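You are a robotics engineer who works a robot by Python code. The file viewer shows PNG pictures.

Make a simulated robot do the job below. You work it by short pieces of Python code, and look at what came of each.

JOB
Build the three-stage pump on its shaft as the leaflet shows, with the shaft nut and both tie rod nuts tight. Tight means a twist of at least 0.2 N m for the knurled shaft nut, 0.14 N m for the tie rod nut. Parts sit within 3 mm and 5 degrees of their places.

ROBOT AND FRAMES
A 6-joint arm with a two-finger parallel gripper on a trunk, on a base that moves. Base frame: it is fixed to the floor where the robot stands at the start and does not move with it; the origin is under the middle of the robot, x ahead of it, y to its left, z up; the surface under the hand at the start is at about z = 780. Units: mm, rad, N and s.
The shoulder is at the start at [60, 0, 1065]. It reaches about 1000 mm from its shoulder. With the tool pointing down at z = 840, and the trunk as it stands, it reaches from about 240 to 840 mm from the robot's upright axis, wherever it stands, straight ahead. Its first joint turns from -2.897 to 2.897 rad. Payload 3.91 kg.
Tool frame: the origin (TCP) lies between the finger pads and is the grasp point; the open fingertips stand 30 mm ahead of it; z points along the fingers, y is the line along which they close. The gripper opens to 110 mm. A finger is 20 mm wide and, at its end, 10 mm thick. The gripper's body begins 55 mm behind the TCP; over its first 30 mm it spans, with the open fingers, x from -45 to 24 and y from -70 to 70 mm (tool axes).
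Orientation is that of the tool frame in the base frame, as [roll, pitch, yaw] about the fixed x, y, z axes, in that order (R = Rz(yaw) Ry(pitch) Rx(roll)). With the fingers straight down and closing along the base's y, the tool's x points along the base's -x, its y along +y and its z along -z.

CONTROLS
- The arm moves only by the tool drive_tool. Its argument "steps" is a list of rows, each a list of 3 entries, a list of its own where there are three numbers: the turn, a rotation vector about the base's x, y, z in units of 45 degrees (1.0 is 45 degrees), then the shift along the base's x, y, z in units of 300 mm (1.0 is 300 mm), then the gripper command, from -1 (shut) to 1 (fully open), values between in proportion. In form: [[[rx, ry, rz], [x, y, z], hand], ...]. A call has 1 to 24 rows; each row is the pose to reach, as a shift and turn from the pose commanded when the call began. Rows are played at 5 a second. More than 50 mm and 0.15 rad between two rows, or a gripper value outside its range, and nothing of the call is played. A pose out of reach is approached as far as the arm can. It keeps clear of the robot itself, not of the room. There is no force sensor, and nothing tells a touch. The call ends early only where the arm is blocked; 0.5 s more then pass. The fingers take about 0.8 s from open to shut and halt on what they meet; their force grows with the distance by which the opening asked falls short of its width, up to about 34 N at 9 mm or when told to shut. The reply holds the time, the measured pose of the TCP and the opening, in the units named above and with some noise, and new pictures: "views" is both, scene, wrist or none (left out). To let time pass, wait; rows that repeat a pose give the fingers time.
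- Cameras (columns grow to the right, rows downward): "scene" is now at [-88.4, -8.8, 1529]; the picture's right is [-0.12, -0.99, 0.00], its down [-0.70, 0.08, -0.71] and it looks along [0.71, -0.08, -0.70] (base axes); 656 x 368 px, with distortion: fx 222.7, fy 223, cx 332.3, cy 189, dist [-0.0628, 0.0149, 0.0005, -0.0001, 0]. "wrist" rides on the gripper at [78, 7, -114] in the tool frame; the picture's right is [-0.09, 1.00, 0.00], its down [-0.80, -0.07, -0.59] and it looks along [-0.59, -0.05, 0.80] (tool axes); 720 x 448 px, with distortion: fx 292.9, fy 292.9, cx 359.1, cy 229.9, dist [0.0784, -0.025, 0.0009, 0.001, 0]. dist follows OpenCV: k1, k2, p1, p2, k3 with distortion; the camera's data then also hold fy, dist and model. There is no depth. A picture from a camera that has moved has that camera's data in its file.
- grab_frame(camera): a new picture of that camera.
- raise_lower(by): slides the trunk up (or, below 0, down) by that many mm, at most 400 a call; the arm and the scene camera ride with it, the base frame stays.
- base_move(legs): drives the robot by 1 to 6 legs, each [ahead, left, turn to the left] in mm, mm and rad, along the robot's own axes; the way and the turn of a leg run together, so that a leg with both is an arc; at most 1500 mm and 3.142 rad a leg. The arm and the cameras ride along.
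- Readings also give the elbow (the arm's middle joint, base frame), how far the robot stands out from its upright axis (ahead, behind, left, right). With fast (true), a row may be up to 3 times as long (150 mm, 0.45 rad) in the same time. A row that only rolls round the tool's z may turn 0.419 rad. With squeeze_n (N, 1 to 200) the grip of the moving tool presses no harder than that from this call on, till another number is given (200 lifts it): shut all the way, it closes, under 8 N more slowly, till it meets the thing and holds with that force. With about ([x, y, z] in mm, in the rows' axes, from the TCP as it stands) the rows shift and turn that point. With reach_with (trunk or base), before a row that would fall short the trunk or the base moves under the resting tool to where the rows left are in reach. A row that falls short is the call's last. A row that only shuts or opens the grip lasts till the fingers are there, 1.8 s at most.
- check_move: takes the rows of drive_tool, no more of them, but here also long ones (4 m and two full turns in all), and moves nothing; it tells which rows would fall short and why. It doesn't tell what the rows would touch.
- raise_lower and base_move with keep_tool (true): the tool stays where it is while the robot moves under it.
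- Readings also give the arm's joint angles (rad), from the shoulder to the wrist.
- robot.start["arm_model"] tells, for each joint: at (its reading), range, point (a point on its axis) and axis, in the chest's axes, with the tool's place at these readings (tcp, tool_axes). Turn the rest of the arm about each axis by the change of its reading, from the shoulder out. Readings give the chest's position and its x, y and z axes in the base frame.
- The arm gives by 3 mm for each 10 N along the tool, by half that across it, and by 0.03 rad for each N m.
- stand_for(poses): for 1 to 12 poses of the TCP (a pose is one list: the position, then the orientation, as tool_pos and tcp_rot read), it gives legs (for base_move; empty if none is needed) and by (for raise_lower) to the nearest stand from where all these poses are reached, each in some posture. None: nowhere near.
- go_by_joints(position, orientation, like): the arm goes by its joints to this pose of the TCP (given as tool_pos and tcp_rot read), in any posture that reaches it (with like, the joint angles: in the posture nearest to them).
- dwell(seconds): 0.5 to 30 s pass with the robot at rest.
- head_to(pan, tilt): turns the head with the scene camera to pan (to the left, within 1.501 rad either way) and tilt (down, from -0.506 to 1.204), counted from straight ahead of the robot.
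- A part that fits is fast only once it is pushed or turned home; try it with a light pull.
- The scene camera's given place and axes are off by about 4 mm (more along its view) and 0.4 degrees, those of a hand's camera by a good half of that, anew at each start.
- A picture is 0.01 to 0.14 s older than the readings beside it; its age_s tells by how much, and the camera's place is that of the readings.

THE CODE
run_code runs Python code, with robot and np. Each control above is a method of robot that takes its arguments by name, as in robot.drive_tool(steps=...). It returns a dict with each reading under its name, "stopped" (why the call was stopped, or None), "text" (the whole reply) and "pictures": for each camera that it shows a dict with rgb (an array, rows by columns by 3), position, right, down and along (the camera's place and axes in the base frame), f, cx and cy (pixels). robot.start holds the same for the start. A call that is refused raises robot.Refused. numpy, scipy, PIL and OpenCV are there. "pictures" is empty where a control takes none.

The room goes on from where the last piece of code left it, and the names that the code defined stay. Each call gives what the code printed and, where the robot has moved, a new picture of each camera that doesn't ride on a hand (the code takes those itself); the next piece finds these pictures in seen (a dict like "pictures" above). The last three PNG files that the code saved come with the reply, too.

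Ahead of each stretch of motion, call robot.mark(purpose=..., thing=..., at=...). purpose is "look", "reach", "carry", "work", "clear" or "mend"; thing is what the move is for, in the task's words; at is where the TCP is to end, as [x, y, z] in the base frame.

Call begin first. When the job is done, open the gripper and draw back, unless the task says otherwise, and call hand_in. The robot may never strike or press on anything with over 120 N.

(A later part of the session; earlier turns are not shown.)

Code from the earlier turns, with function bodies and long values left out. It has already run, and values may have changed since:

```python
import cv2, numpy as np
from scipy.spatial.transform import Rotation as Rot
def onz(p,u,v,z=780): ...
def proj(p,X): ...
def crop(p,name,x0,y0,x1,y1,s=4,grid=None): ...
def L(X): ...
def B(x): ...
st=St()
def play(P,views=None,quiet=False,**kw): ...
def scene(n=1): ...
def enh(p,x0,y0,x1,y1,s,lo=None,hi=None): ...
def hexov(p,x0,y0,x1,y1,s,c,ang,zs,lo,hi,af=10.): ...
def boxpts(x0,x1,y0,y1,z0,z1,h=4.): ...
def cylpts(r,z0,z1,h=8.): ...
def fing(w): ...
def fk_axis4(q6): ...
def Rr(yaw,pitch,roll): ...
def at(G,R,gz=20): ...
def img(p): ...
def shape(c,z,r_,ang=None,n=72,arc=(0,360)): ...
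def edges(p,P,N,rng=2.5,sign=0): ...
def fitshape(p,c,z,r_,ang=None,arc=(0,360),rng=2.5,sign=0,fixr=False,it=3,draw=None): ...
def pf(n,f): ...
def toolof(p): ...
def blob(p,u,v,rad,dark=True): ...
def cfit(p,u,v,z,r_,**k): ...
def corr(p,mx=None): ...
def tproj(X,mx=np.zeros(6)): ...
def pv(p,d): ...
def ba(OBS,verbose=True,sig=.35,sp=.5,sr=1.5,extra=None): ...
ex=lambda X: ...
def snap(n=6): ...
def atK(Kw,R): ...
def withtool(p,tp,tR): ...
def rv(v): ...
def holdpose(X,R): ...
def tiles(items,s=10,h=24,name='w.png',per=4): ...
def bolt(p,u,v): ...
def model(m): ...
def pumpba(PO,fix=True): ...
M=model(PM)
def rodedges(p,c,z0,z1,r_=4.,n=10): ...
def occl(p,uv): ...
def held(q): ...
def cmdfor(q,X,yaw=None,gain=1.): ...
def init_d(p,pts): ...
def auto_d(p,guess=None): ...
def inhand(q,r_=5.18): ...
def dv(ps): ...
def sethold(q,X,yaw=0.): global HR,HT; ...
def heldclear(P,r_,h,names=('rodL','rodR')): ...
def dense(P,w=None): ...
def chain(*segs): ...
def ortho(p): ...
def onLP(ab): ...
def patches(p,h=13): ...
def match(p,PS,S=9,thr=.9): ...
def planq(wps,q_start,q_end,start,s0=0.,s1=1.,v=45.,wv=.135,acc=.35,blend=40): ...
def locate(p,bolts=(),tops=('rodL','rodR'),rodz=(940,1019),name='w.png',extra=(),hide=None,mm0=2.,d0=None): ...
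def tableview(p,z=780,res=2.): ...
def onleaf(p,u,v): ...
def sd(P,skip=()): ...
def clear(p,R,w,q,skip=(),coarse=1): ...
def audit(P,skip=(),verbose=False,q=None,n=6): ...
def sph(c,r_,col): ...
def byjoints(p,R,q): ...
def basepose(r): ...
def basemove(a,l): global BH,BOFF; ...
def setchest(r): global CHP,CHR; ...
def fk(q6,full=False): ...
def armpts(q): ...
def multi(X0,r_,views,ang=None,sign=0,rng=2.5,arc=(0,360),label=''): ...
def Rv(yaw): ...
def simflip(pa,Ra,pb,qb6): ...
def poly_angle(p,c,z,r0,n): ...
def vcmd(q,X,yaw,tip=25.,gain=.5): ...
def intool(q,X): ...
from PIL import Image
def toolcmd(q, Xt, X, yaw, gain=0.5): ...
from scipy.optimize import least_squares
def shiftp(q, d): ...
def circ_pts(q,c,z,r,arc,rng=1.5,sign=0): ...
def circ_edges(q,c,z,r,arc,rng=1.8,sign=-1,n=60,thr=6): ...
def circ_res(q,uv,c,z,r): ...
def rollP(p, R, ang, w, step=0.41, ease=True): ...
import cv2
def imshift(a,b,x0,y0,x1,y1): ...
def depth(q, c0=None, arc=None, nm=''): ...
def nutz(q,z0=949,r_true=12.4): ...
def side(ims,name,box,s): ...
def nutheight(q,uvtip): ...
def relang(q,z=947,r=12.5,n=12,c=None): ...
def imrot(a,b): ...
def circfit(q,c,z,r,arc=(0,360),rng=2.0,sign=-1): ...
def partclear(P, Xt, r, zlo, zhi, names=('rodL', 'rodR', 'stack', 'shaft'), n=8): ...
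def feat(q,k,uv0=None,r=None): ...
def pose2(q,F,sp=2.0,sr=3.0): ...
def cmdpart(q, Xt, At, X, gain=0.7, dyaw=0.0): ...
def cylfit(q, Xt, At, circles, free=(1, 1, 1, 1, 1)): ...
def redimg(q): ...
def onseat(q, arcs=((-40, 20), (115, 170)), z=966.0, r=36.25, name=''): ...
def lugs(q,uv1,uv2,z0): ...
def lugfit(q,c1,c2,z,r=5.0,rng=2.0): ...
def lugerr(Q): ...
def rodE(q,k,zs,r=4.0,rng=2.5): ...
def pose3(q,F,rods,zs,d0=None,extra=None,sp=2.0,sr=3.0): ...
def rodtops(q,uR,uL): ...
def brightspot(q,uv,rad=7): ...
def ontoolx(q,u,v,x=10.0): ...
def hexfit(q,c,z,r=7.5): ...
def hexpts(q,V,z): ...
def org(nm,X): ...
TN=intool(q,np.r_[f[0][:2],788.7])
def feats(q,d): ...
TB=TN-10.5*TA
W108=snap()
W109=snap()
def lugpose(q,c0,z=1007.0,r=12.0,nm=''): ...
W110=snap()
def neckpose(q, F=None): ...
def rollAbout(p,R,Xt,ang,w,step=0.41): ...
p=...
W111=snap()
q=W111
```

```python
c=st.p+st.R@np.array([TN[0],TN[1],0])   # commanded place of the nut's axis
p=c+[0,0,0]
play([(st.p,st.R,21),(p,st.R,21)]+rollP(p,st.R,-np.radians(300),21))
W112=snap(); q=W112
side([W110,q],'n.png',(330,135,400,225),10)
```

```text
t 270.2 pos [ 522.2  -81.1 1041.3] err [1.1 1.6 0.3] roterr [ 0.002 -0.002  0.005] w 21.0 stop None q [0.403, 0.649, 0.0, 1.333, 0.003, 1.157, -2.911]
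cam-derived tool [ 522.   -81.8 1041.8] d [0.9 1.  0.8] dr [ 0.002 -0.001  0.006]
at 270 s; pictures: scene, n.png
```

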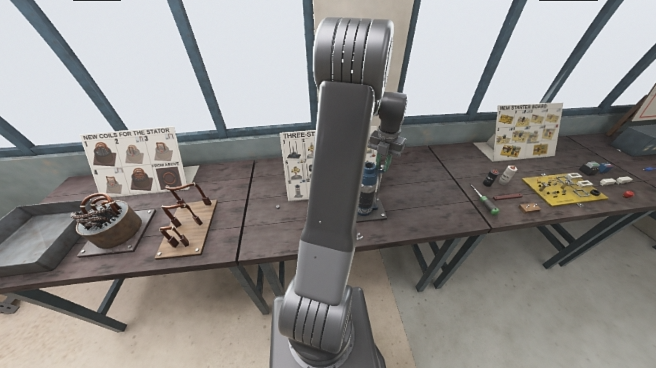

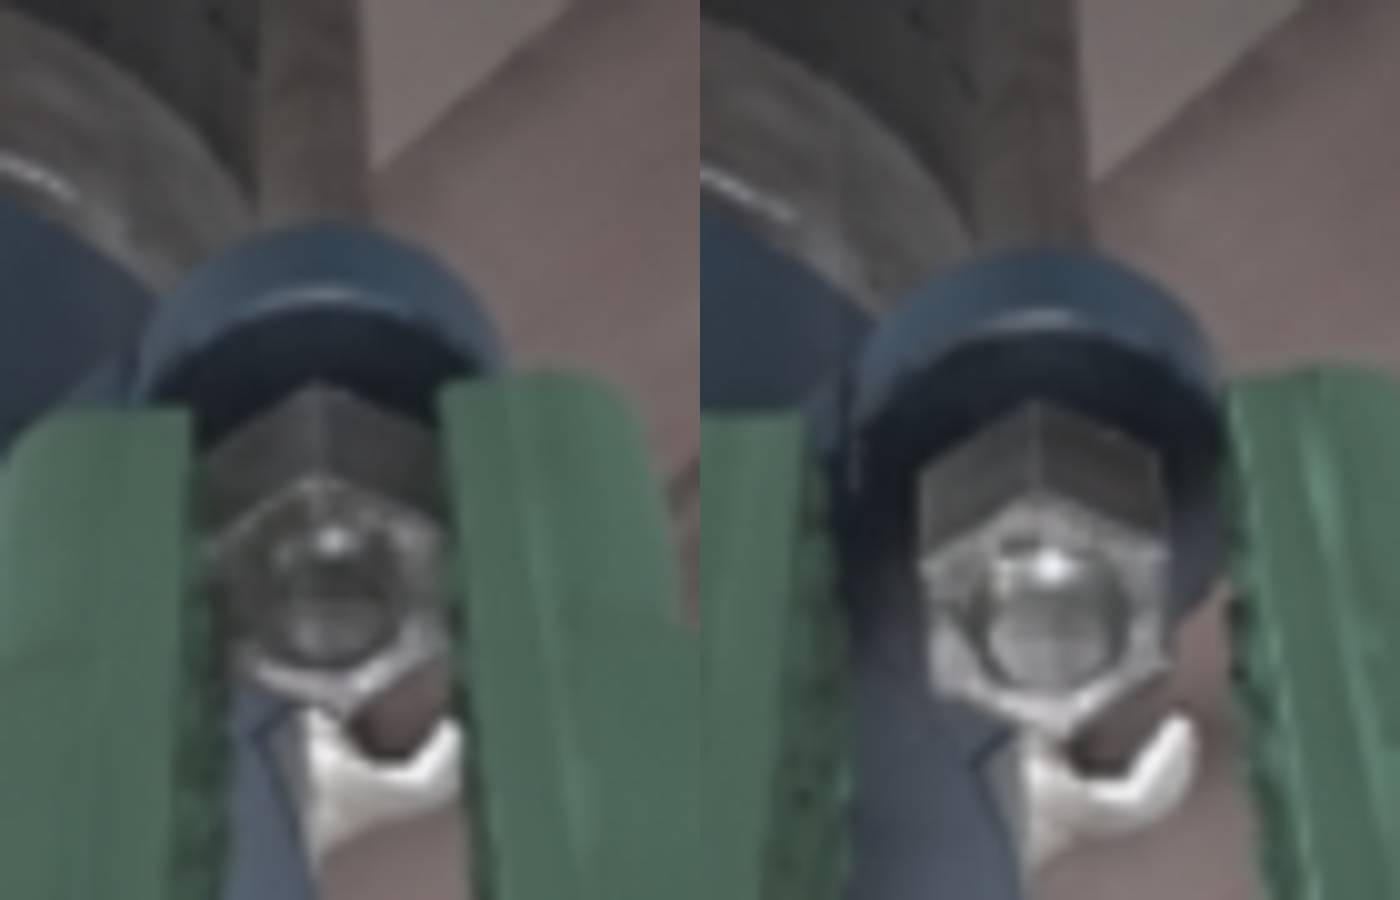

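```python
def nutinfo(q,k='rodR'):
    X=L(onz(q,364.5,198.5,1023.2))
    return X
def stroke(p,ang=300,back=300,off=(0,0)):
    P=[(p,st.R,0)]+rollAbout(p,st.R,off,np.radians(ang),0)
    play(P); a=snap()
    if back:
        play([(st.p,st.R,21)]+rollAbout(st.p,st.R,off,-np.radians(back),21)); b=snap()
        return a,b
    return a,None
p=st.p+0.4*st.R[:,1]+0.4*st.R[:,0]+[0,0,-0.5]
W113,W114=stroke(p,off=(0.4,0))
side([W112,W113,W114],'n.png',(335,150,395,220),9)
```

```text
t 273.9 pos [ 521.4  -85.  1040.6] err [ 0.3 -1.3  0.1] roterr [ 0.003 -0.002 -0.005] w 12.0 stop None q [0.407, 0.651, 0.0, 1.333, 0.003, 1.154, 2.332]
cam-derived tool [ 520.6  -83.6 1041.3] d [-0.6  0.1  0.8] dr [ 0.002 -0.001 -0.003]
t 277.7 pos [ 521.5  -82.4 1041.3] err [0.3 0.9 0.8] roterr [0.001 0.003 0.002] w 21.3 stop None q [0.403, 0.651, 0.0, 1.332, 0.002, 1.159, -2.906]
cam-derived tool [ 522.2  -80.9 1041.9] d [1.  2.4 1.4] dr [0.003 0.003 0.004]
at 278 s; pictures: scene, n.png
```

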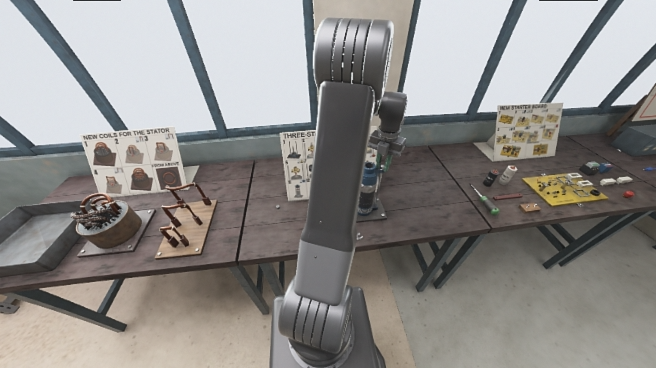

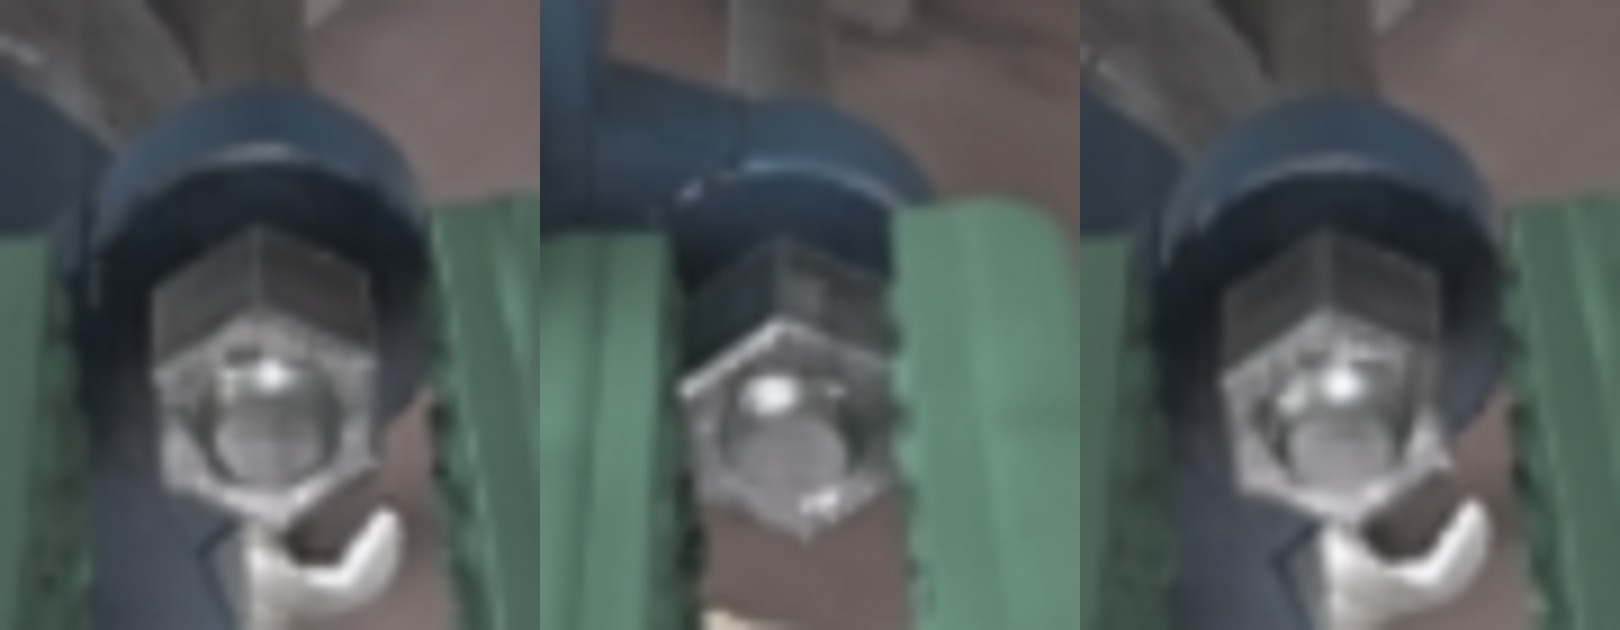

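```python
p=st.p.copy()
W115,W116=stroke(p,off=(0.4,0))
side([W114,W115,W116],'n.png',(335,150,395,220),9)
lag=abs(W115['d'][2]) if False else None
def yawlag(q): return float(Rot.from_matrix(q['tR']@q['cmd'][1].T).as_rotvec()[2])
print(yawlag(W113),yawlag(W115))
if yawlag(W115)<0.006:
    W117,W118=stroke(st.p+[0,0,-0.3],off=(0.4,0))
    side([W116,W117,W118],'n2.png',(335,150,395,220),9)
```

```text
t 281.5 pos [ 522.1  -84.  1040.1] err [ 1.  -0.3 -0.4] roterr [-0.002  0.005 -0.002] w 12.1 stop None q [0.403, 0.653, 0.0, 1.332, -0.002, 1.159, 2.334]
cam-derived tool [ 519.9  -84.6 1041. ] d [-1.2 -0.9  0.5] dr [-0.002  0.006 -0.   ]
t 285.3 pos [ 522.8  -82.8 1040.6] err [1.7 0.5 0.1] roterr [ 0.003 -0.001  0.004] w 21.0 stop None q [0.405, 0.651, 0.0, 1.333, 0.005, 1.157, -2.909]
cam-derived tool [ 521.7  -82.  1042.6] d [0.5 1.3 2.1] dr [0.003 0.    0.005]
-0.003343424486896696 -0.0003658364658093813
t 289.2 pos [ 521.3  -84.3 1040.6] err [ 0.2 -0.6  0.4] roterr [ 0.003 -0.003 -0.005] w 12.2 stop None q [0.407, 0.651, 0.0, 1.333, 0.003, 1.154, 2.332]
cam-derived tool [ 521.2  -84.5 1040.9] d [ 0.  -0.8  0.7] dr [ 0.003 -0.001 -0.003]
t 292.8 pos [ 522.2  -83.2 1041.5] err [1.  0.1 1.3] roterr [ 0.001 -0.001  0.005] w 21.1 stop None q [0.403, 0.651, 0.0, 1.333, 0.002, 1.155, -2.908]
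cam-derived tool [ 520.6  -82.9 1042.5] d [-0.6  0.5  2.3] dr [-0.001 -0.     0.005]
at 293 s; pictures: scene, n.png, n2.png
```

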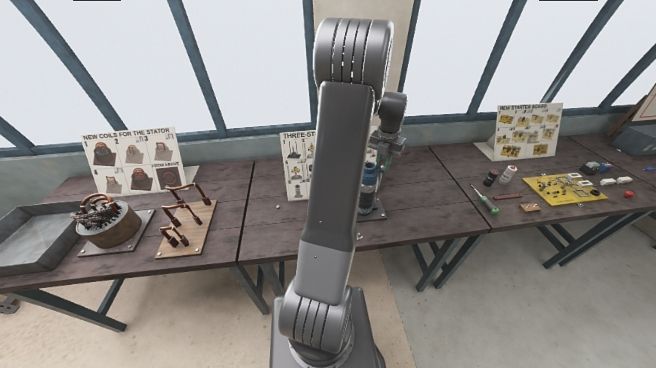

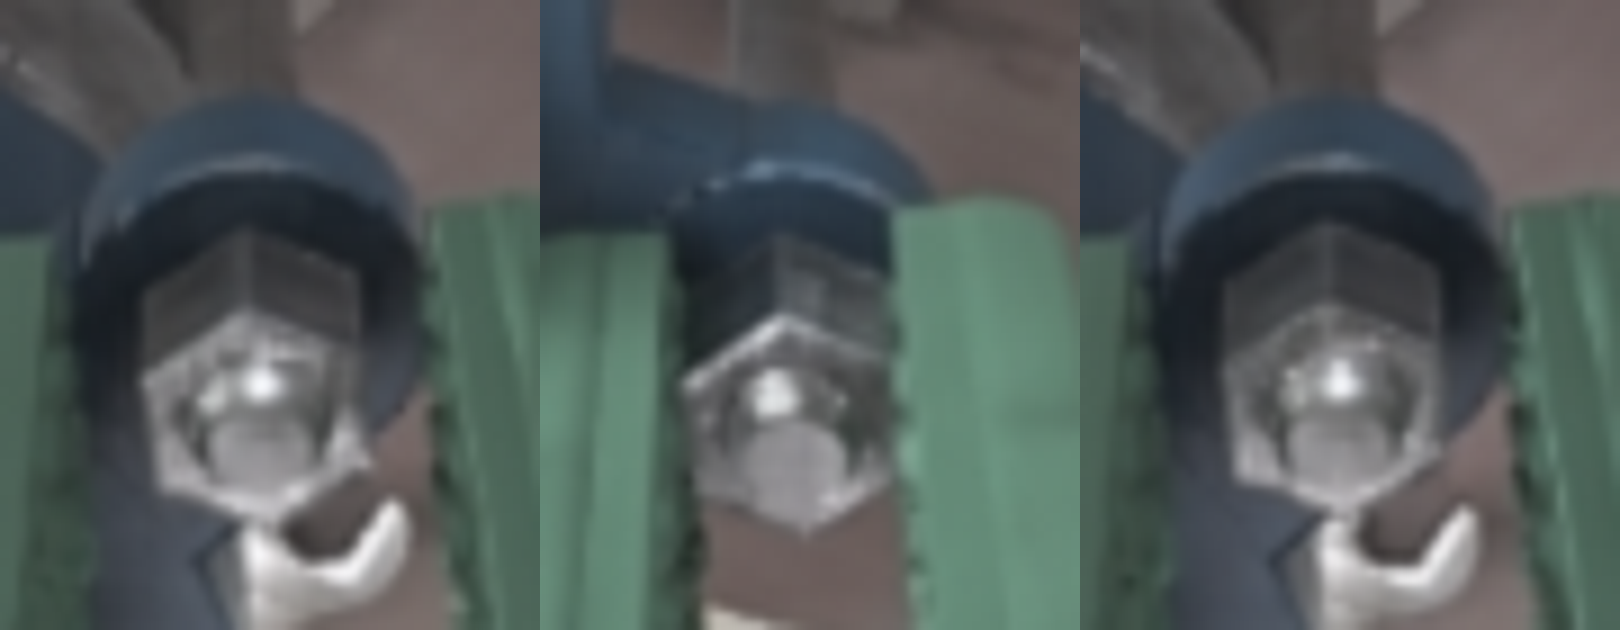

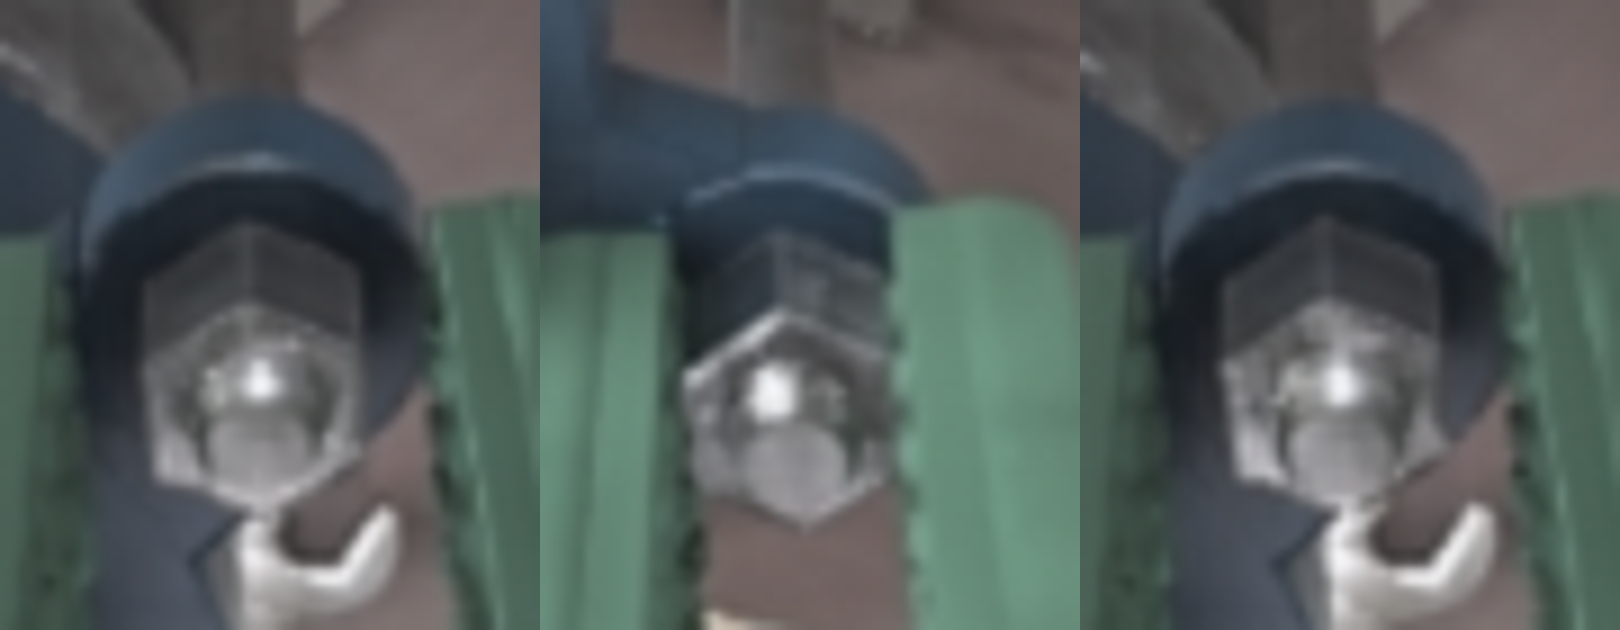

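```python
p=st.p+[0,0,-0.3]
W119,_=stroke(p,ang=235,back=0,off=(0.4,0))
log=[(235,round(yawlag(W119),4),st.last['grip_width'])]; pics=[W119]; tot=235
while tot<330 and log[-1][1]<0.011 and log[-1][2]<12.9:
    play(rollAbout(st.p,st.R,(0.4,0),np.radians(24),0,step=0.21)[:]); tot+=24
    w=snap(10); pics.append(w); log.append((tot,round(yawlag(w),4),st.last['grip_width']))
print(log)
side(pics[-3:],'n.png',(335,150,395,220),9)
```

```text
t 296.1 pos [ 522.8  -84.8 1040.2] err [ 1.3 -0.8  0.3] roterr [-0.004 -0.001 -0.004] w 12.1 stop None q [0.403, 0.653, 0.0, 1.333, -0.005, 1.152, 1.203]
cam-derived tool [ 520.8  -84.8 1040.7] d [-0.7 -0.8  0.7] dr [-0.007  0.001 -0.002]
t 297.1 pos [ 522.2  -85.3 1040. ] err [ 0.9 -1.4  0.1] roterr [-0.002 -0.001 -0.002] w 12.1 stop None q [0.407, 0.651, 0.0, 1.333, 0.0, 1.154, 1.614]
cam-derived tool [ 520.6  -84.3 1041.7] d [-0.7 -0.4  1.8] dr [-0.001 -0.002 -0.001]
t 298.0 pos [ 521.   -85.1 1039.7] err [-0.2 -1.3 -0.2] roterr [-0.002  0.     0.002] w 12.1 stop None q [0.405, 0.653, 0.0, 1.335, -0.002, 1.154, 2.032]
cam-derived tool [ 520.8  -84.7 1041.5] d [-0.4 -0.9  1.5] dr [-0.003  0.001  0.003]
t 298.8 pos [ 520.8  -84.6 1039.7] err [-0.3 -0.9 -0.2] roterr [0.001 0.002 0.005] w 12.1 stop None q [0.405, 0.653, 0.0, 1.333, 0.0, 1.157, 2.447]
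cam-derived tool [ 520.4  -84.3 1039.3] d [-0.8 -0.6 -0.7] dr [0.    0.003 0.008]
t 299.8 pos [ 520.4  -84.4 1040.1] err [-0.7 -0.9  0.2] roterr [-0.     0.005  0.001] w 12.1 stop None q [0.405, 0.654, 0.0, 1.332, 0.002, 1.159, 2.869]
cam-derived tool [ 520.6  -82.3 1041. ] d [-0.5  1.1  1.1] dr [0.002 0.005 0.003]
[(235, -0.0021, 12.1), (259, -0.0008, 12.1), (283, 0.0028, 12.1), (307, 0.0077, 12.1), (331, 0.0033, 12.1)]
at 300 s; pictures: scene, n.png
```

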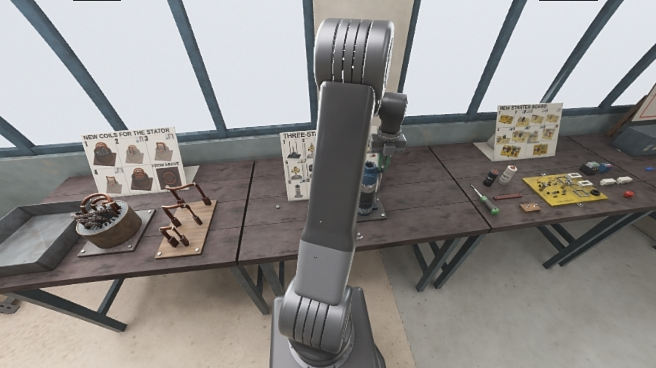

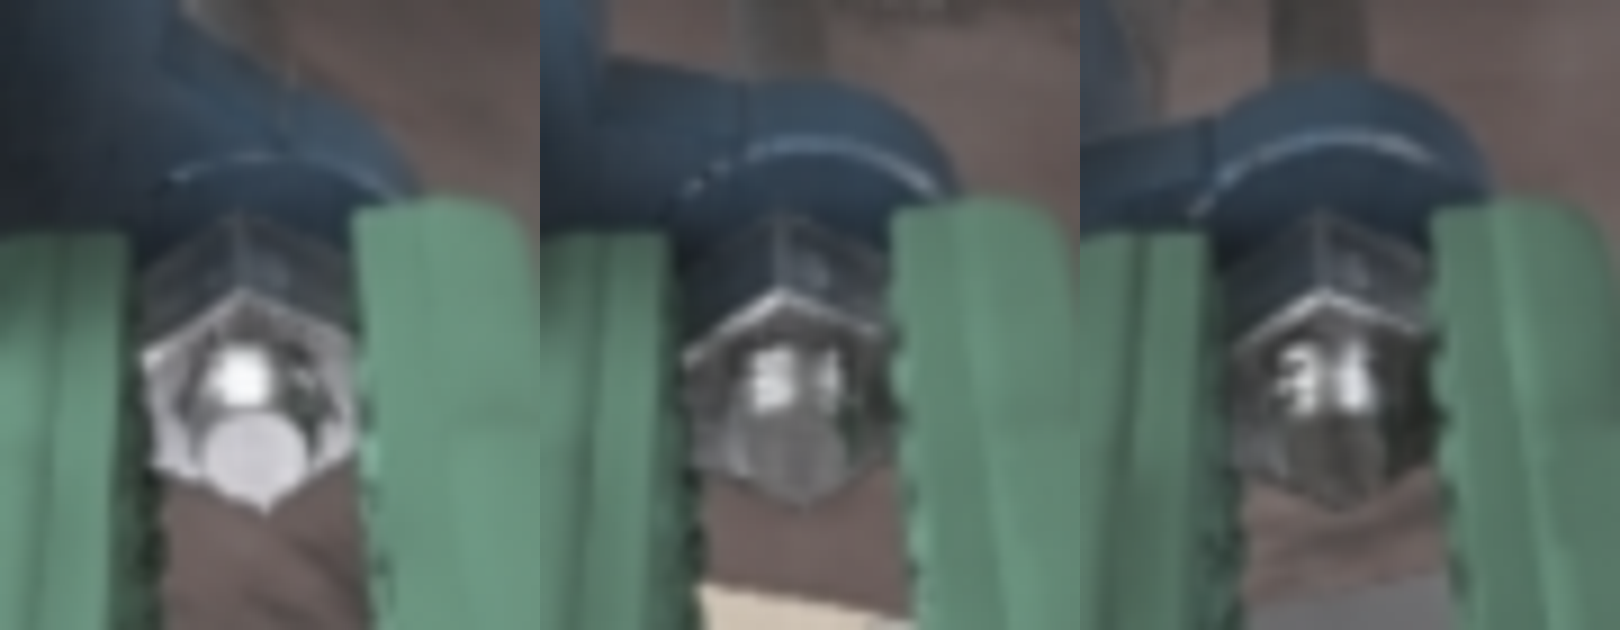

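```python
W120=pics[-1]
play([(st.p,st.R,21)])
W121=snap(10); print('spring-back',imrot(W120,W121))
play(rollAbout(st.p,st.R,(0.4,0),-np.radians(180),21))
W122=snap(10); print(yawlag(W122))
side([W120,W121,W122],'n.png',(335,150,395,220),9)
Image.fromarray(np.clip(W122['rgb'],0,255).astype(np.uint8)).resize((1440,896),Image.LANCZOS).save('w.png')
```

```text
t 300.5 pos [ 521.9  -83.3 1041.1] err [0.8 0.2 1.2] roterr [ 0.002 -0.002 -0.003] w 21.1 stop None q [0.405, 0.653, 0.0, 1.333, 0.003, 1.152, 2.871]
cam-derived tool [ 521.1  -82.5 1040.5] d [-0.   1.   0.6] dr [ 0.001 -0.001 -0.001]
spring-back (array([  0.86,   0.2 ,  -0.13,   0.83,  -5.78, -11.72]), 231, 0.167)
t 302.8 pos [ 522.8  -82.5 1041. ] err [0.9 1.1 1.1] roterr [-0.003  0.009  0.003] w 21.1 stop None q [0.4, 0.654, 0.0, 1.33, -0.005, 1.161, -0.269]
cam-derived tool [ 523.4  -82.4 1040.9] d [1.5 1.3 0.9] dr [-0.003  0.007  0.006]
0.0064017199955158244
at 303 s; pictures: scene, n.png, w.png
```

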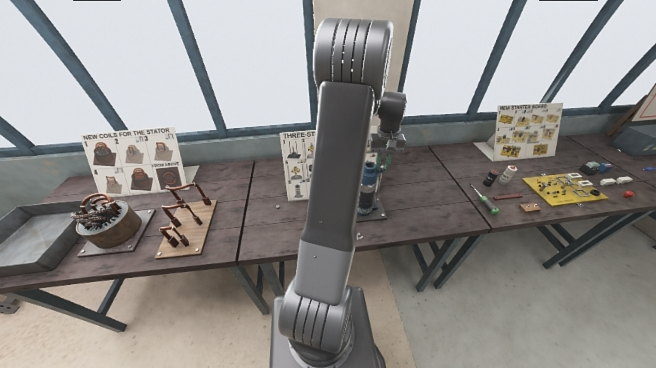

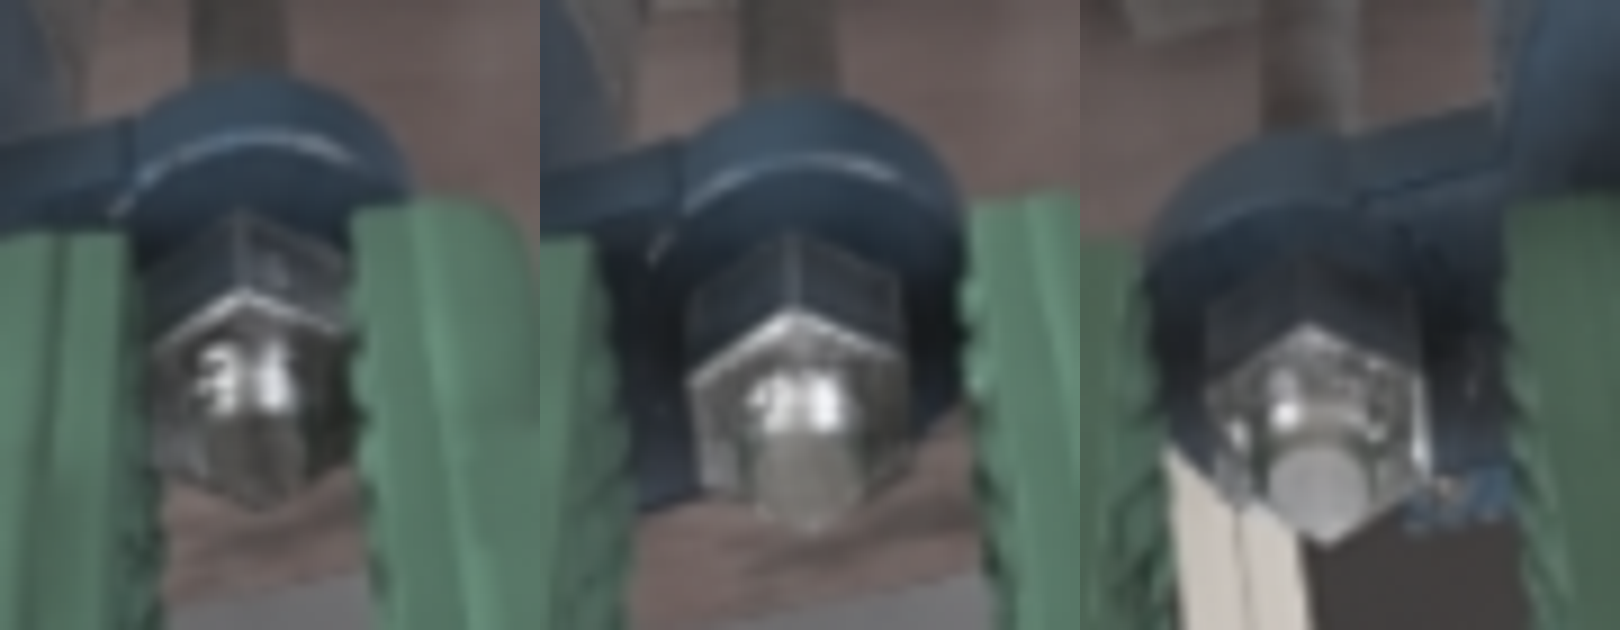

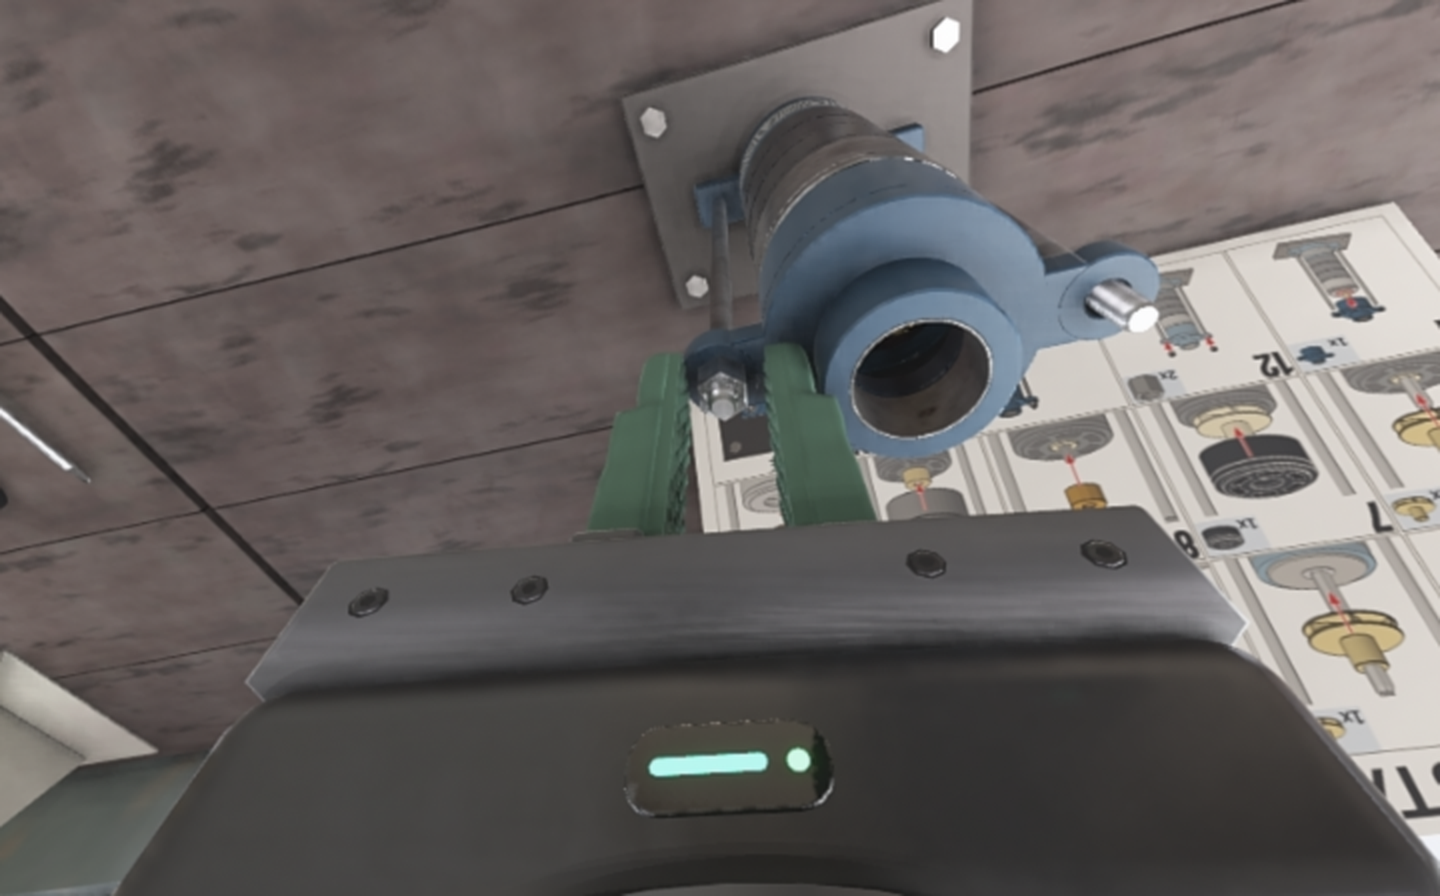

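```python
p=st.p-0.6*st.R[:,1]-0.2*st.R[:,0]
play([(p,st.R,0)]+rollAbout(p,st.R,(0.2,0),np.radians(14),0,step=0.13))
w=snap(10); pics=[w]; tot=14; log=[(tot,round(yawlag(w),4),st.last['grip_width'])]
while tot<100 and log[-1][1]<0.013 and log[-1][2]<12.8:
    play(rollAbout(st.p,st.R,(0.2,0),np.radians(12),0,step=0.21)); tot+=12
    w=snap(10); pics.append(w); log.append((tot,round(yawlag(w),4),st.last['grip_width']))
print(log)
side(pics[-3:],'n.png',(335,150,395,220),9)
```

```text
t 304.3 pos [ 521.8  -84.3 1040.8] err [-0.2  0.   0.9] roterr [-0.004  0.003  0.006] w 12.1 stop None q [0.401, 0.653, 0.0, 1.332, -0.003, 1.155, -0.03]
cam-derived tool [ 522.6  -82.9 1041.3] d [0.6 1.4 1.3] dr [-0.004  0.003  0.008]
t 305.1 pos [ 521.8  -84.2 1040.8] err [-0.1  0.1  0.9] roterr [-0.002  0.002  0.007] w 12.1 stop None q [0.403, 0.654, 0.0, 1.33, -0.003, 1.157, 0.18]
cam-derived tool [ 521.6  -83.  1040.6] d [-0.3  1.3  0.7] dr [-0.004  0.003  0.009]
t 305.9 pos [ 521.9  -84.2 1040.8] err [-0.   0.1  0.9] roterr [-0.002  0.005  0.006] w 12.1 stop None q [0.403, 0.654, 0.0, 1.328, -0.002, 1.161, 0.389]
cam-derived tool [ 521.7  -83.1 1041.8] d [-0.2  1.3  1.9] dr [-0.001  0.003  0.007]
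t 306.7 pos [ 522.1  -84.2 1040.7] err [0.1 0.2 0.8] roterr [0.001 0.004 0.005] w 12.1 stop None q [0.405, 0.656, 0.0, 1.326, 0.002, 1.162, 0.597]
cam-derived tool [ 522.4  -83.3 1041.9] d [0.5 1.  2. ] dr [-0.     0.004  0.007]
t 307.5 pos [ 522.1  -84.3 1040.7] err [0.2 0.1 0.8] roterr [0.006 0.005 0.008] w 12.1 stop None q [0.407, 0.658, 0.0, 1.325, 0.005, 1.168, 0.801]
cam-derived tool [ 522.5  -84.3 1041. ] d [0.6 0.1 1. ] dr [0.003 0.005 0.01 ]
t 308.1 pos [ 522.1  -84.2 1040.6] err [0.3 0.1 0.7] roterr [0.003 0.007 0.011] w 12.1 stop None q [0.405, 0.658, 0.0, 1.325, 0.003, 1.168, 1.009]
cam-derived tool [ 522.5  -84.2 1042.2] d [0.7 0.2 2.3] dr [0.004 0.005 0.011]
t 308.9 pos [ 522.2  -84.3 1040.6] err [0.4 0.1 0.7] roterr [0.006 0.007 0.001] w 12.1 stop None q [0.405, 0.658, 0.0, 1.323, 0.003, 1.168, 1.227]
cam-derived tool [ 523.   -83.7 1041.4] d [1.2 0.7 1.5] dr [0.005 0.006 0.002]
t 309.6 pos [ 522.3  -84.2 1040.6] err [0.5 0.2 0.7] roterr [0.004 0.005 0.002] w 12.2 stop None q [0.405, 0.658, 0.0, 1.325, 0.003, 1.166, 1.435]
cam-derived tool [ 521.4  -83.1 1041.2] d [-0.3  1.3  1.3] dr [0.004 0.005 0.006]
t 310.3 pos [ 522.2  -84.5 1040.5] err [ 0.5 -0.1  0.6] roterr [0.008 0.003 0.006] w 12.2 stop None q [0.407, 0.658, 0.0, 1.323, 0.007, 1.166, 1.637]
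cam-derived tool [ 522.6  -83.7 1041.9] d [0.9 0.7 1.9] dr [0.006 0.004 0.008]
[(14, 0.0077, 12.1), (26, 0.0092, 12.1), (38, 0.0067, 12.1), (50, 0.0072, 12.1), (62, 0.0104, 12.1), (74, 0.011, 12.1), (86, 0.0018, 12.1), (98, 0.0065, 12.2), (110, 0.008, 12.2)]
at 310 s; pictures: scene, n.png
```

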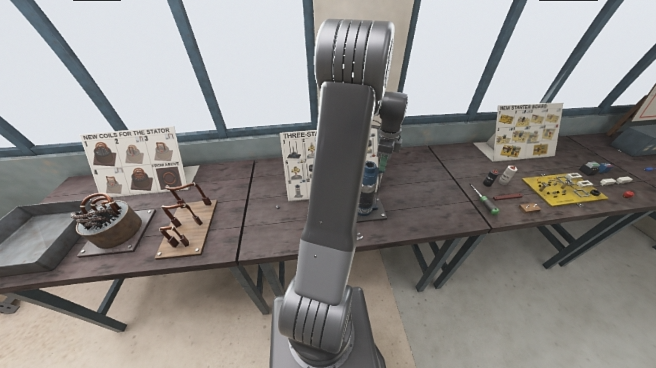

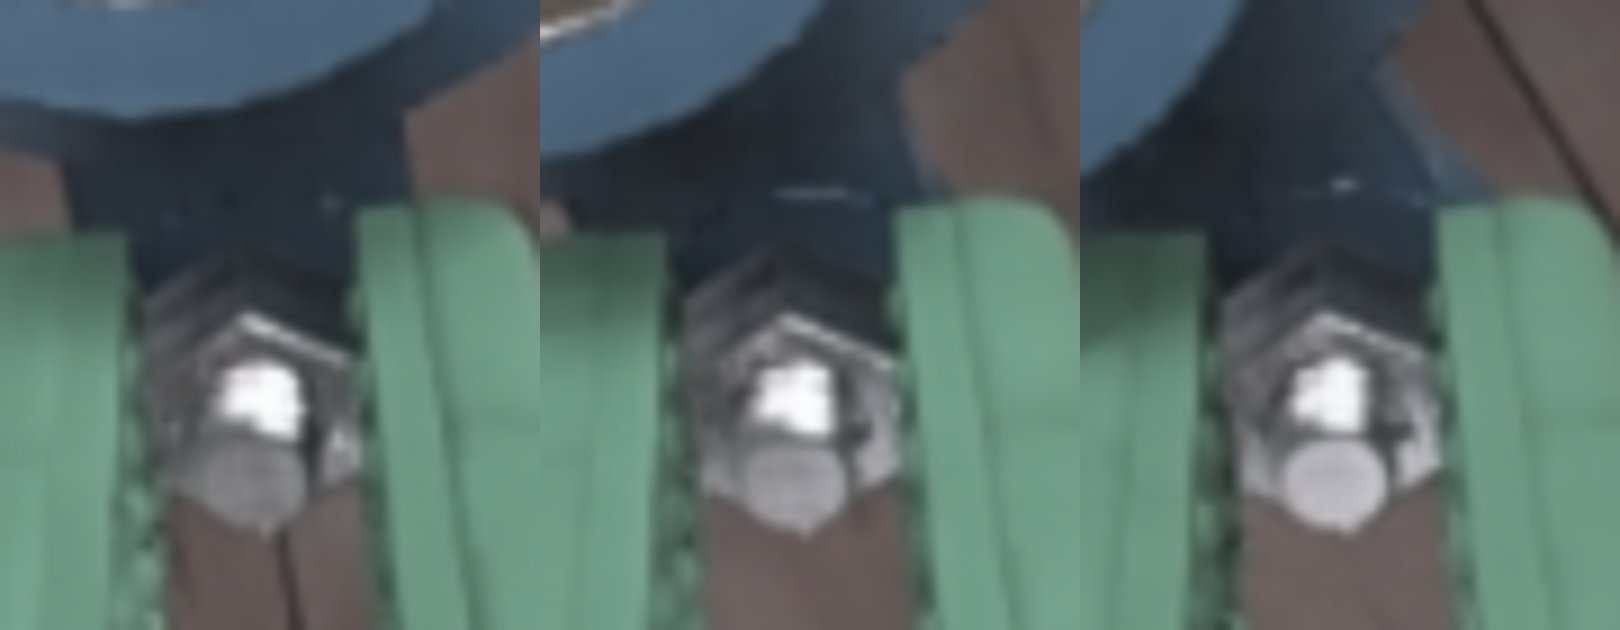

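```python
W123=pics[-1]; q=W123
Image.fromarray(np.clip(q['rgb'],0,255).astype(np.uint8)).resize((1440,896),Image.LANCZOS).save('w.png')
S=scene(4); crop(S,'s.png',335,140,405,225,10,False)
ims=[]
for w in (W119,pics[5],pics[6]):
    uv=proj(w,B(np.array([521.6,17.4,1012])))[0]; print(uv,w['tR'][:,0])
    ims.append(Image.fromarray(np.clip(w['rgb'],0,255).astype(np.uint8)).crop((int(uv[0])-45,int(uv[1])-40,int(uv[0])+45,int(uv[1])+50)).resize((540,540),Image.BICUBIC))
o=Image.new('RGB',(1620,540))
for i,im in enumerate(ims): o.paste(im,(i*540,0))
o.save('n.png')
```

```text
[327.927 -86.491] [ 0.037  0.999 -0.006]
[381.102 -82.718] [-0.15   0.989  0.006]
[313.96 -75.46] [0.068 0.998 0.006]
at 310 s; pictures: w.png, s.png, n.png
```

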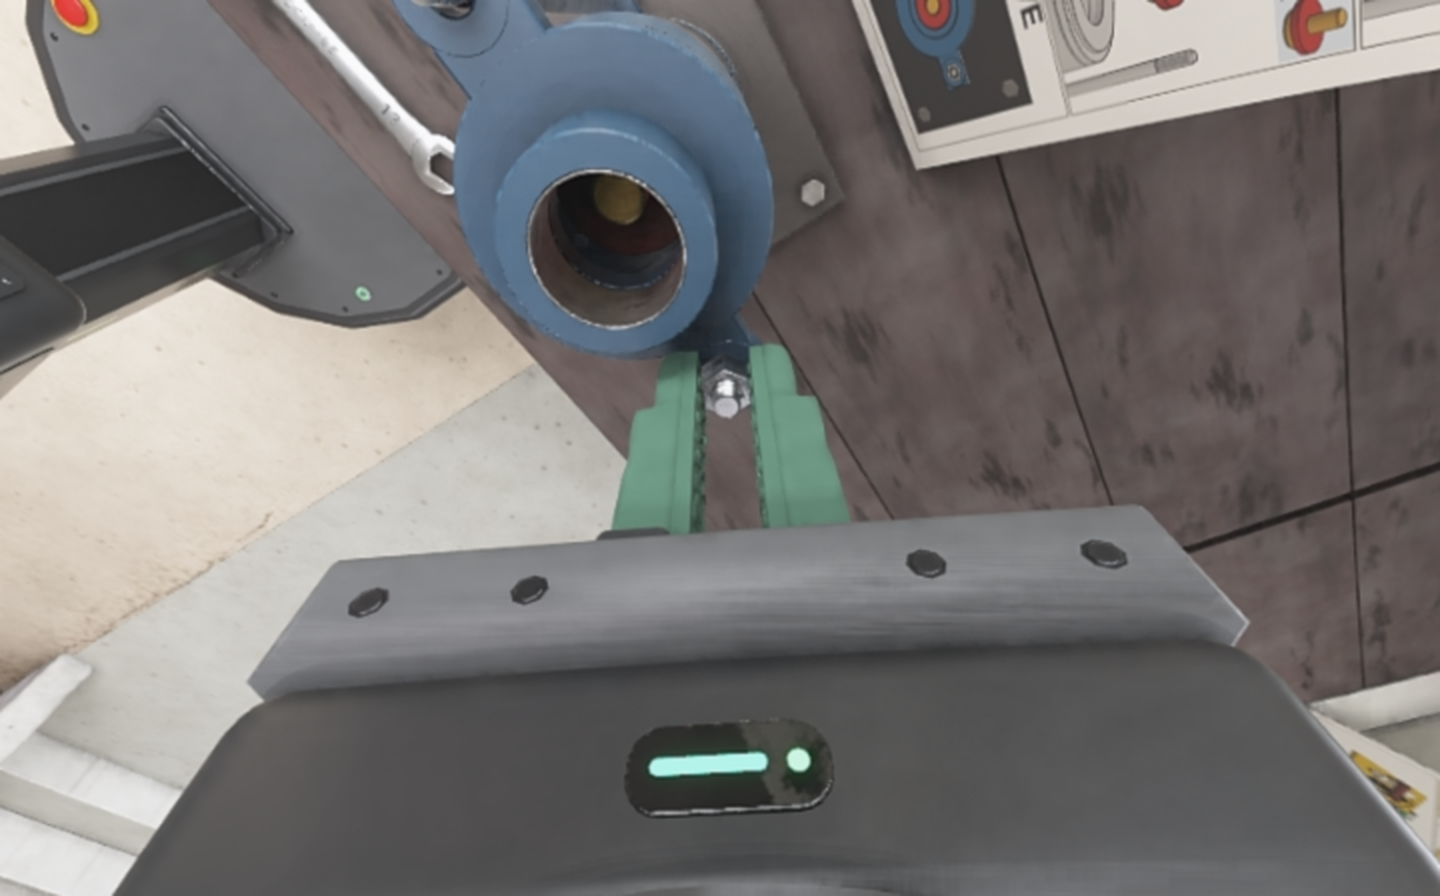

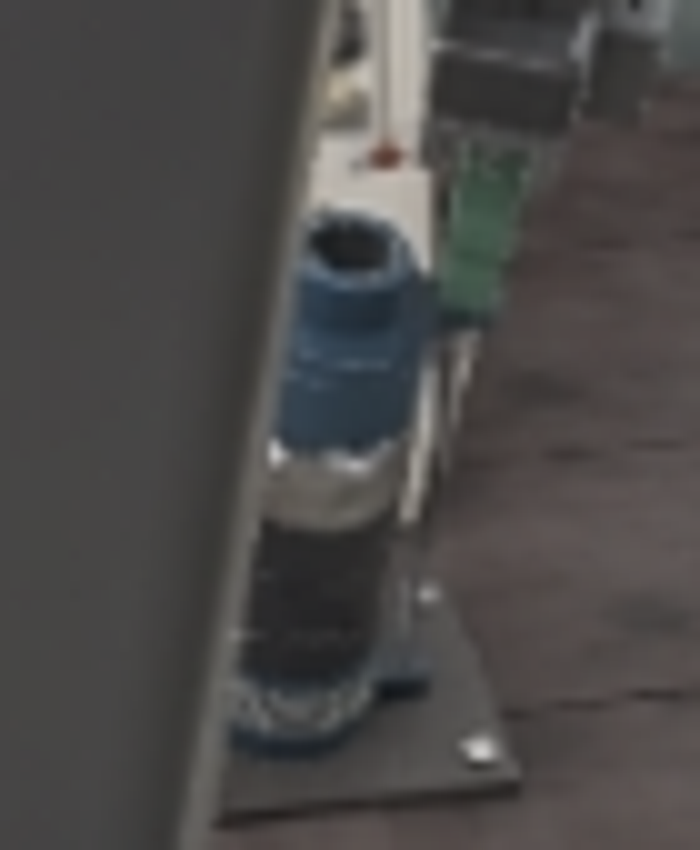

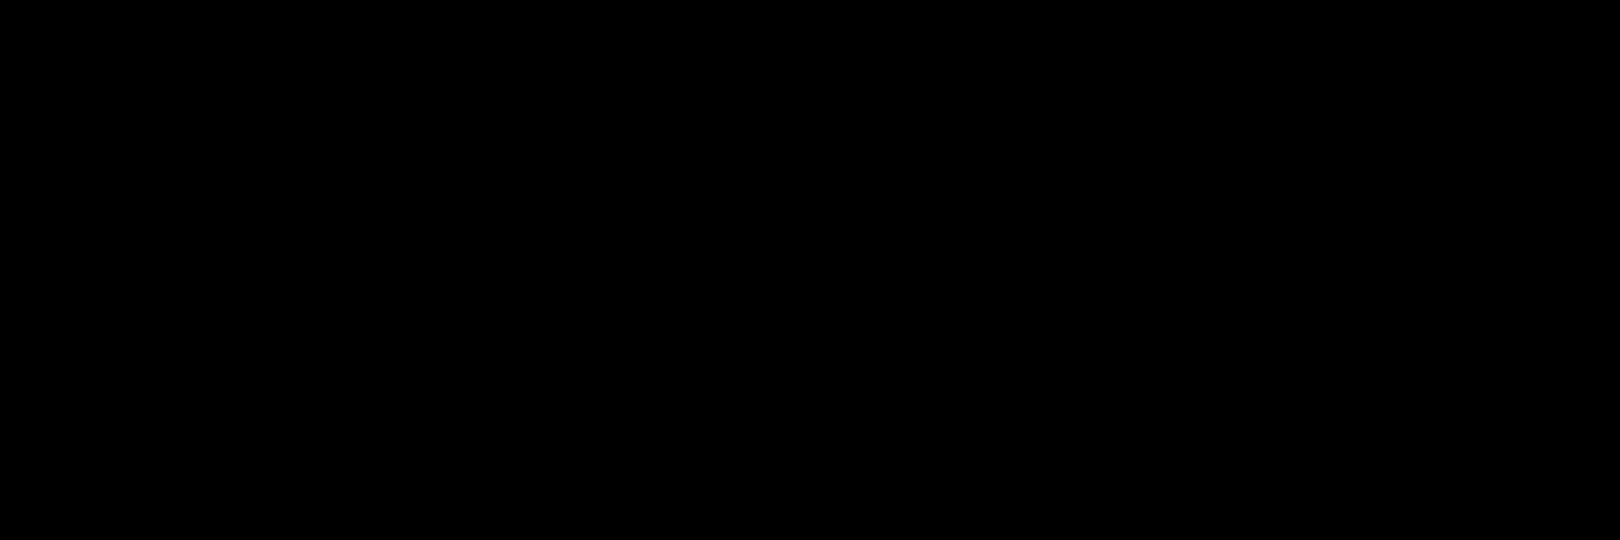

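```python
a,b=W119,pics[6]
def imreg(a,b,boxes,z=779):
    A=np.float32(a['rgb']).mean(2); Bm=np.float32(b['rgb']).mean(2)
    mask=np.zeros(A.shape,np.uint8)
    for x0,y0,x1,y1 in boxes: mask[y0:y1,x0:x1]=255
    A8=np.clip(A,0,255).astype(np.uint8); B8=np.clip(Bm*A[mask>0].mean()/Bm[mask>0].mean(),0,255).astype(np.uint8)
    p0=cv2.goodFeaturesToTrack(A8,300,0.003,6,mask=mask)
    X=np.array([onz(a,u,v,z) for u,v in p0[:,0]])
    b0=proj(a,X)-p0[:,0]
    g=np.float32(proj(b,X)-b0)[:,None].copy()
    p1,ok,_=cv2.calcOpticalFlowPyrLK(A8,B8,p0,g,winSize=(15,15),maxLevel=1,criteria=(3,50,0.001),flags=cv2.OPTFLOW_USE_INITIAL_FLOW)
    k=ok[:,0]>0
    return X[k],p1[k,0]+b0[k]
side([a,b],'n.png',(230,0,480,220),3)
for w in (a,b):
    print('tp',w['tp'],'bore',circfit(w,(521.4,-31.8),1029.3,15.45,rng=3,sign=1),'body',circfit(w,(521.4,-31.8),1006.7,36.3,arc=(-30,30),rng=3),circfit(w,(521.4,-31.8),1006.7,36.3,arc=(150,210),rng=3),'rod',fitshape(w,L(onz(w,363,203,1023.2))[:2],1023.2,3.1,rng=1.5,fixr=True)['c'])
```

```text
tp [ 520.753  -84.788 1040.653] bore (array([520.8 , -34.4 ,  15.96]), 72, 0.11) body (array([520.25, -34.76,  36.99]), 67, 0.04) (array([520.92, -34.65,  36.61]), 48, 0.05) rod [520.59 -83.88]
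tp [ 523.004  -83.695 1041.389] bore (array([522.39, -34.12,  15.01]), 27, 0.24) body (array([538.53, -29.71,  21.14]), 37, 0.06) (array([525.53, -36.32,  38.64]), 40, 0.13) rod [522.64 -85.05]
at 310 s; pictures: n.png
```

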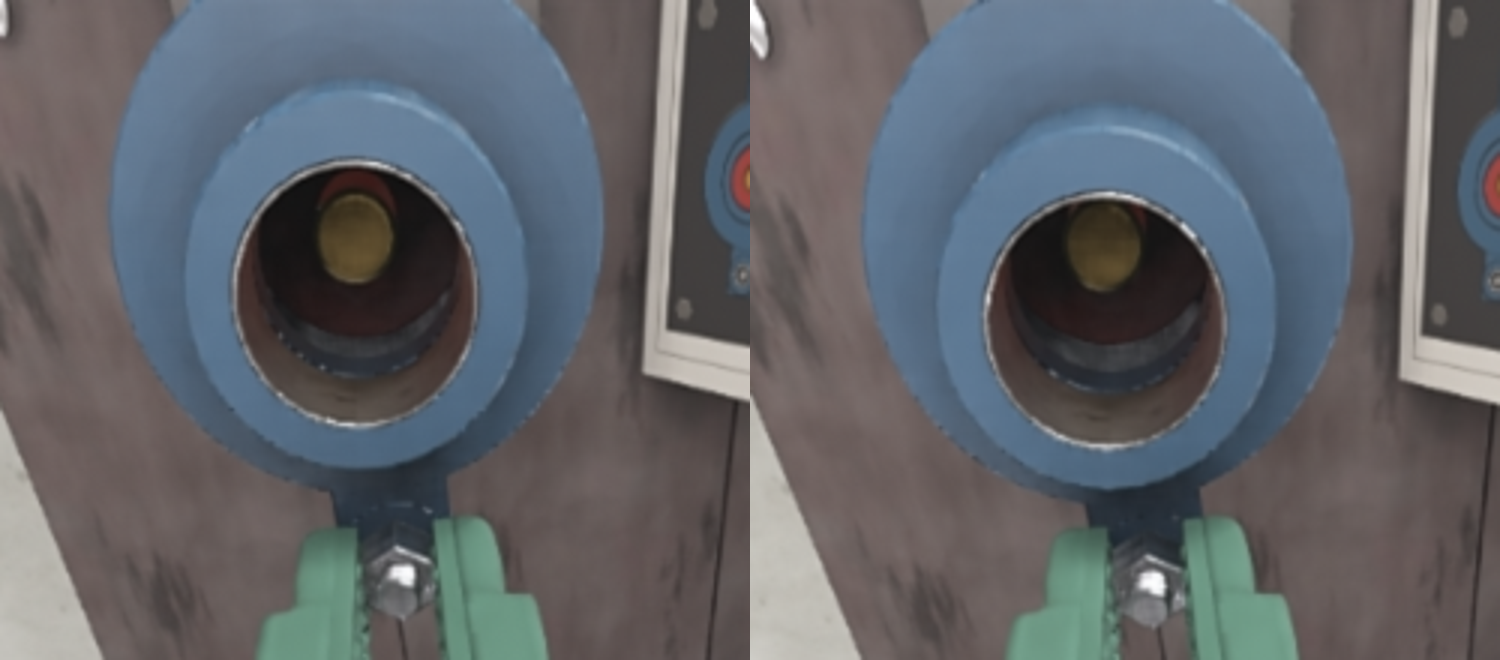

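```python
robot.mark(purpose="mend",thing="tie rod nut",at=B(st.p).tolist())
play(rollAbout(st.p,st.R,(0.2,0),-np.radians(195),0,step=0.35))
W124=snap(); q=W124
Image.fromarray(np.clip(q['rgb'],0,255).astype(np.uint8)).resize((1440,896),Image.LANCZOS).save('w.png')
def headstate(w,nm=''):
    rod=fitshape(w,L(onz(w,363,203,1023.2))[:2],1023.2,3.1,rng=1.5,fixr=True)['c']
    d=M['rodR'][:2]-rod if np.linalg.norm(rod-M['rodR'][:2])<20 else M['rodL'][:2]-rod
    o=shiftp(w,[d[0],d[1],0,0,0,0])
    best=None
    for dy in (0,-2,2,-4):
        f=circfit(o,(521.4,-31.8+dy),1029.3,15.5,rng=2.5,sign=1)
        if best is None or f[2]/f[1]<best[2]/best[1]: best=f
    print(nm,'bore',best)
for nm in ('W112','W118','W119','W120','W122','W123','W124'):
    try: headstate(globals()[nm],nm)
    except Exception as e: print(nm,e)
```

```text
t 312.8 pos [ 522.1  -84.3 1041.1] err [ 0.2 -0.3  1.2] roterr [-0.007  0.001  0.004] w 12.1 stop None q [0.401, 0.653, 0.0, 1.332, -0.005, 1.155, -1.752]
cam-derived tool [ 522.2  -83.5 1042.4] d [0.3 0.5 2.5] dr [-0.006  0.003  0.004]
W112 bore (array([523.56, -33.81,  15.17]), 35, 0.07)
W118 bore (array([520.77, -32.37,  15.52]), 29, 0.06)
W119 bore (array([522.5 , -33.72,  15.51]), 72, 0.04)
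W120 bore (array([522.55, -33.53,  15.7 ]), 72, 0.14)
W122 bore (array([521.84, -34.03,  15.7 ]), 72, 0.08)
W123 bore (array([522.8 , -34.56,  15.77]), 72, 0.1)
W124 operands could not be broadcast together with shapes (0,) (2,)
at 313 s; pictures: scene, w.png
```

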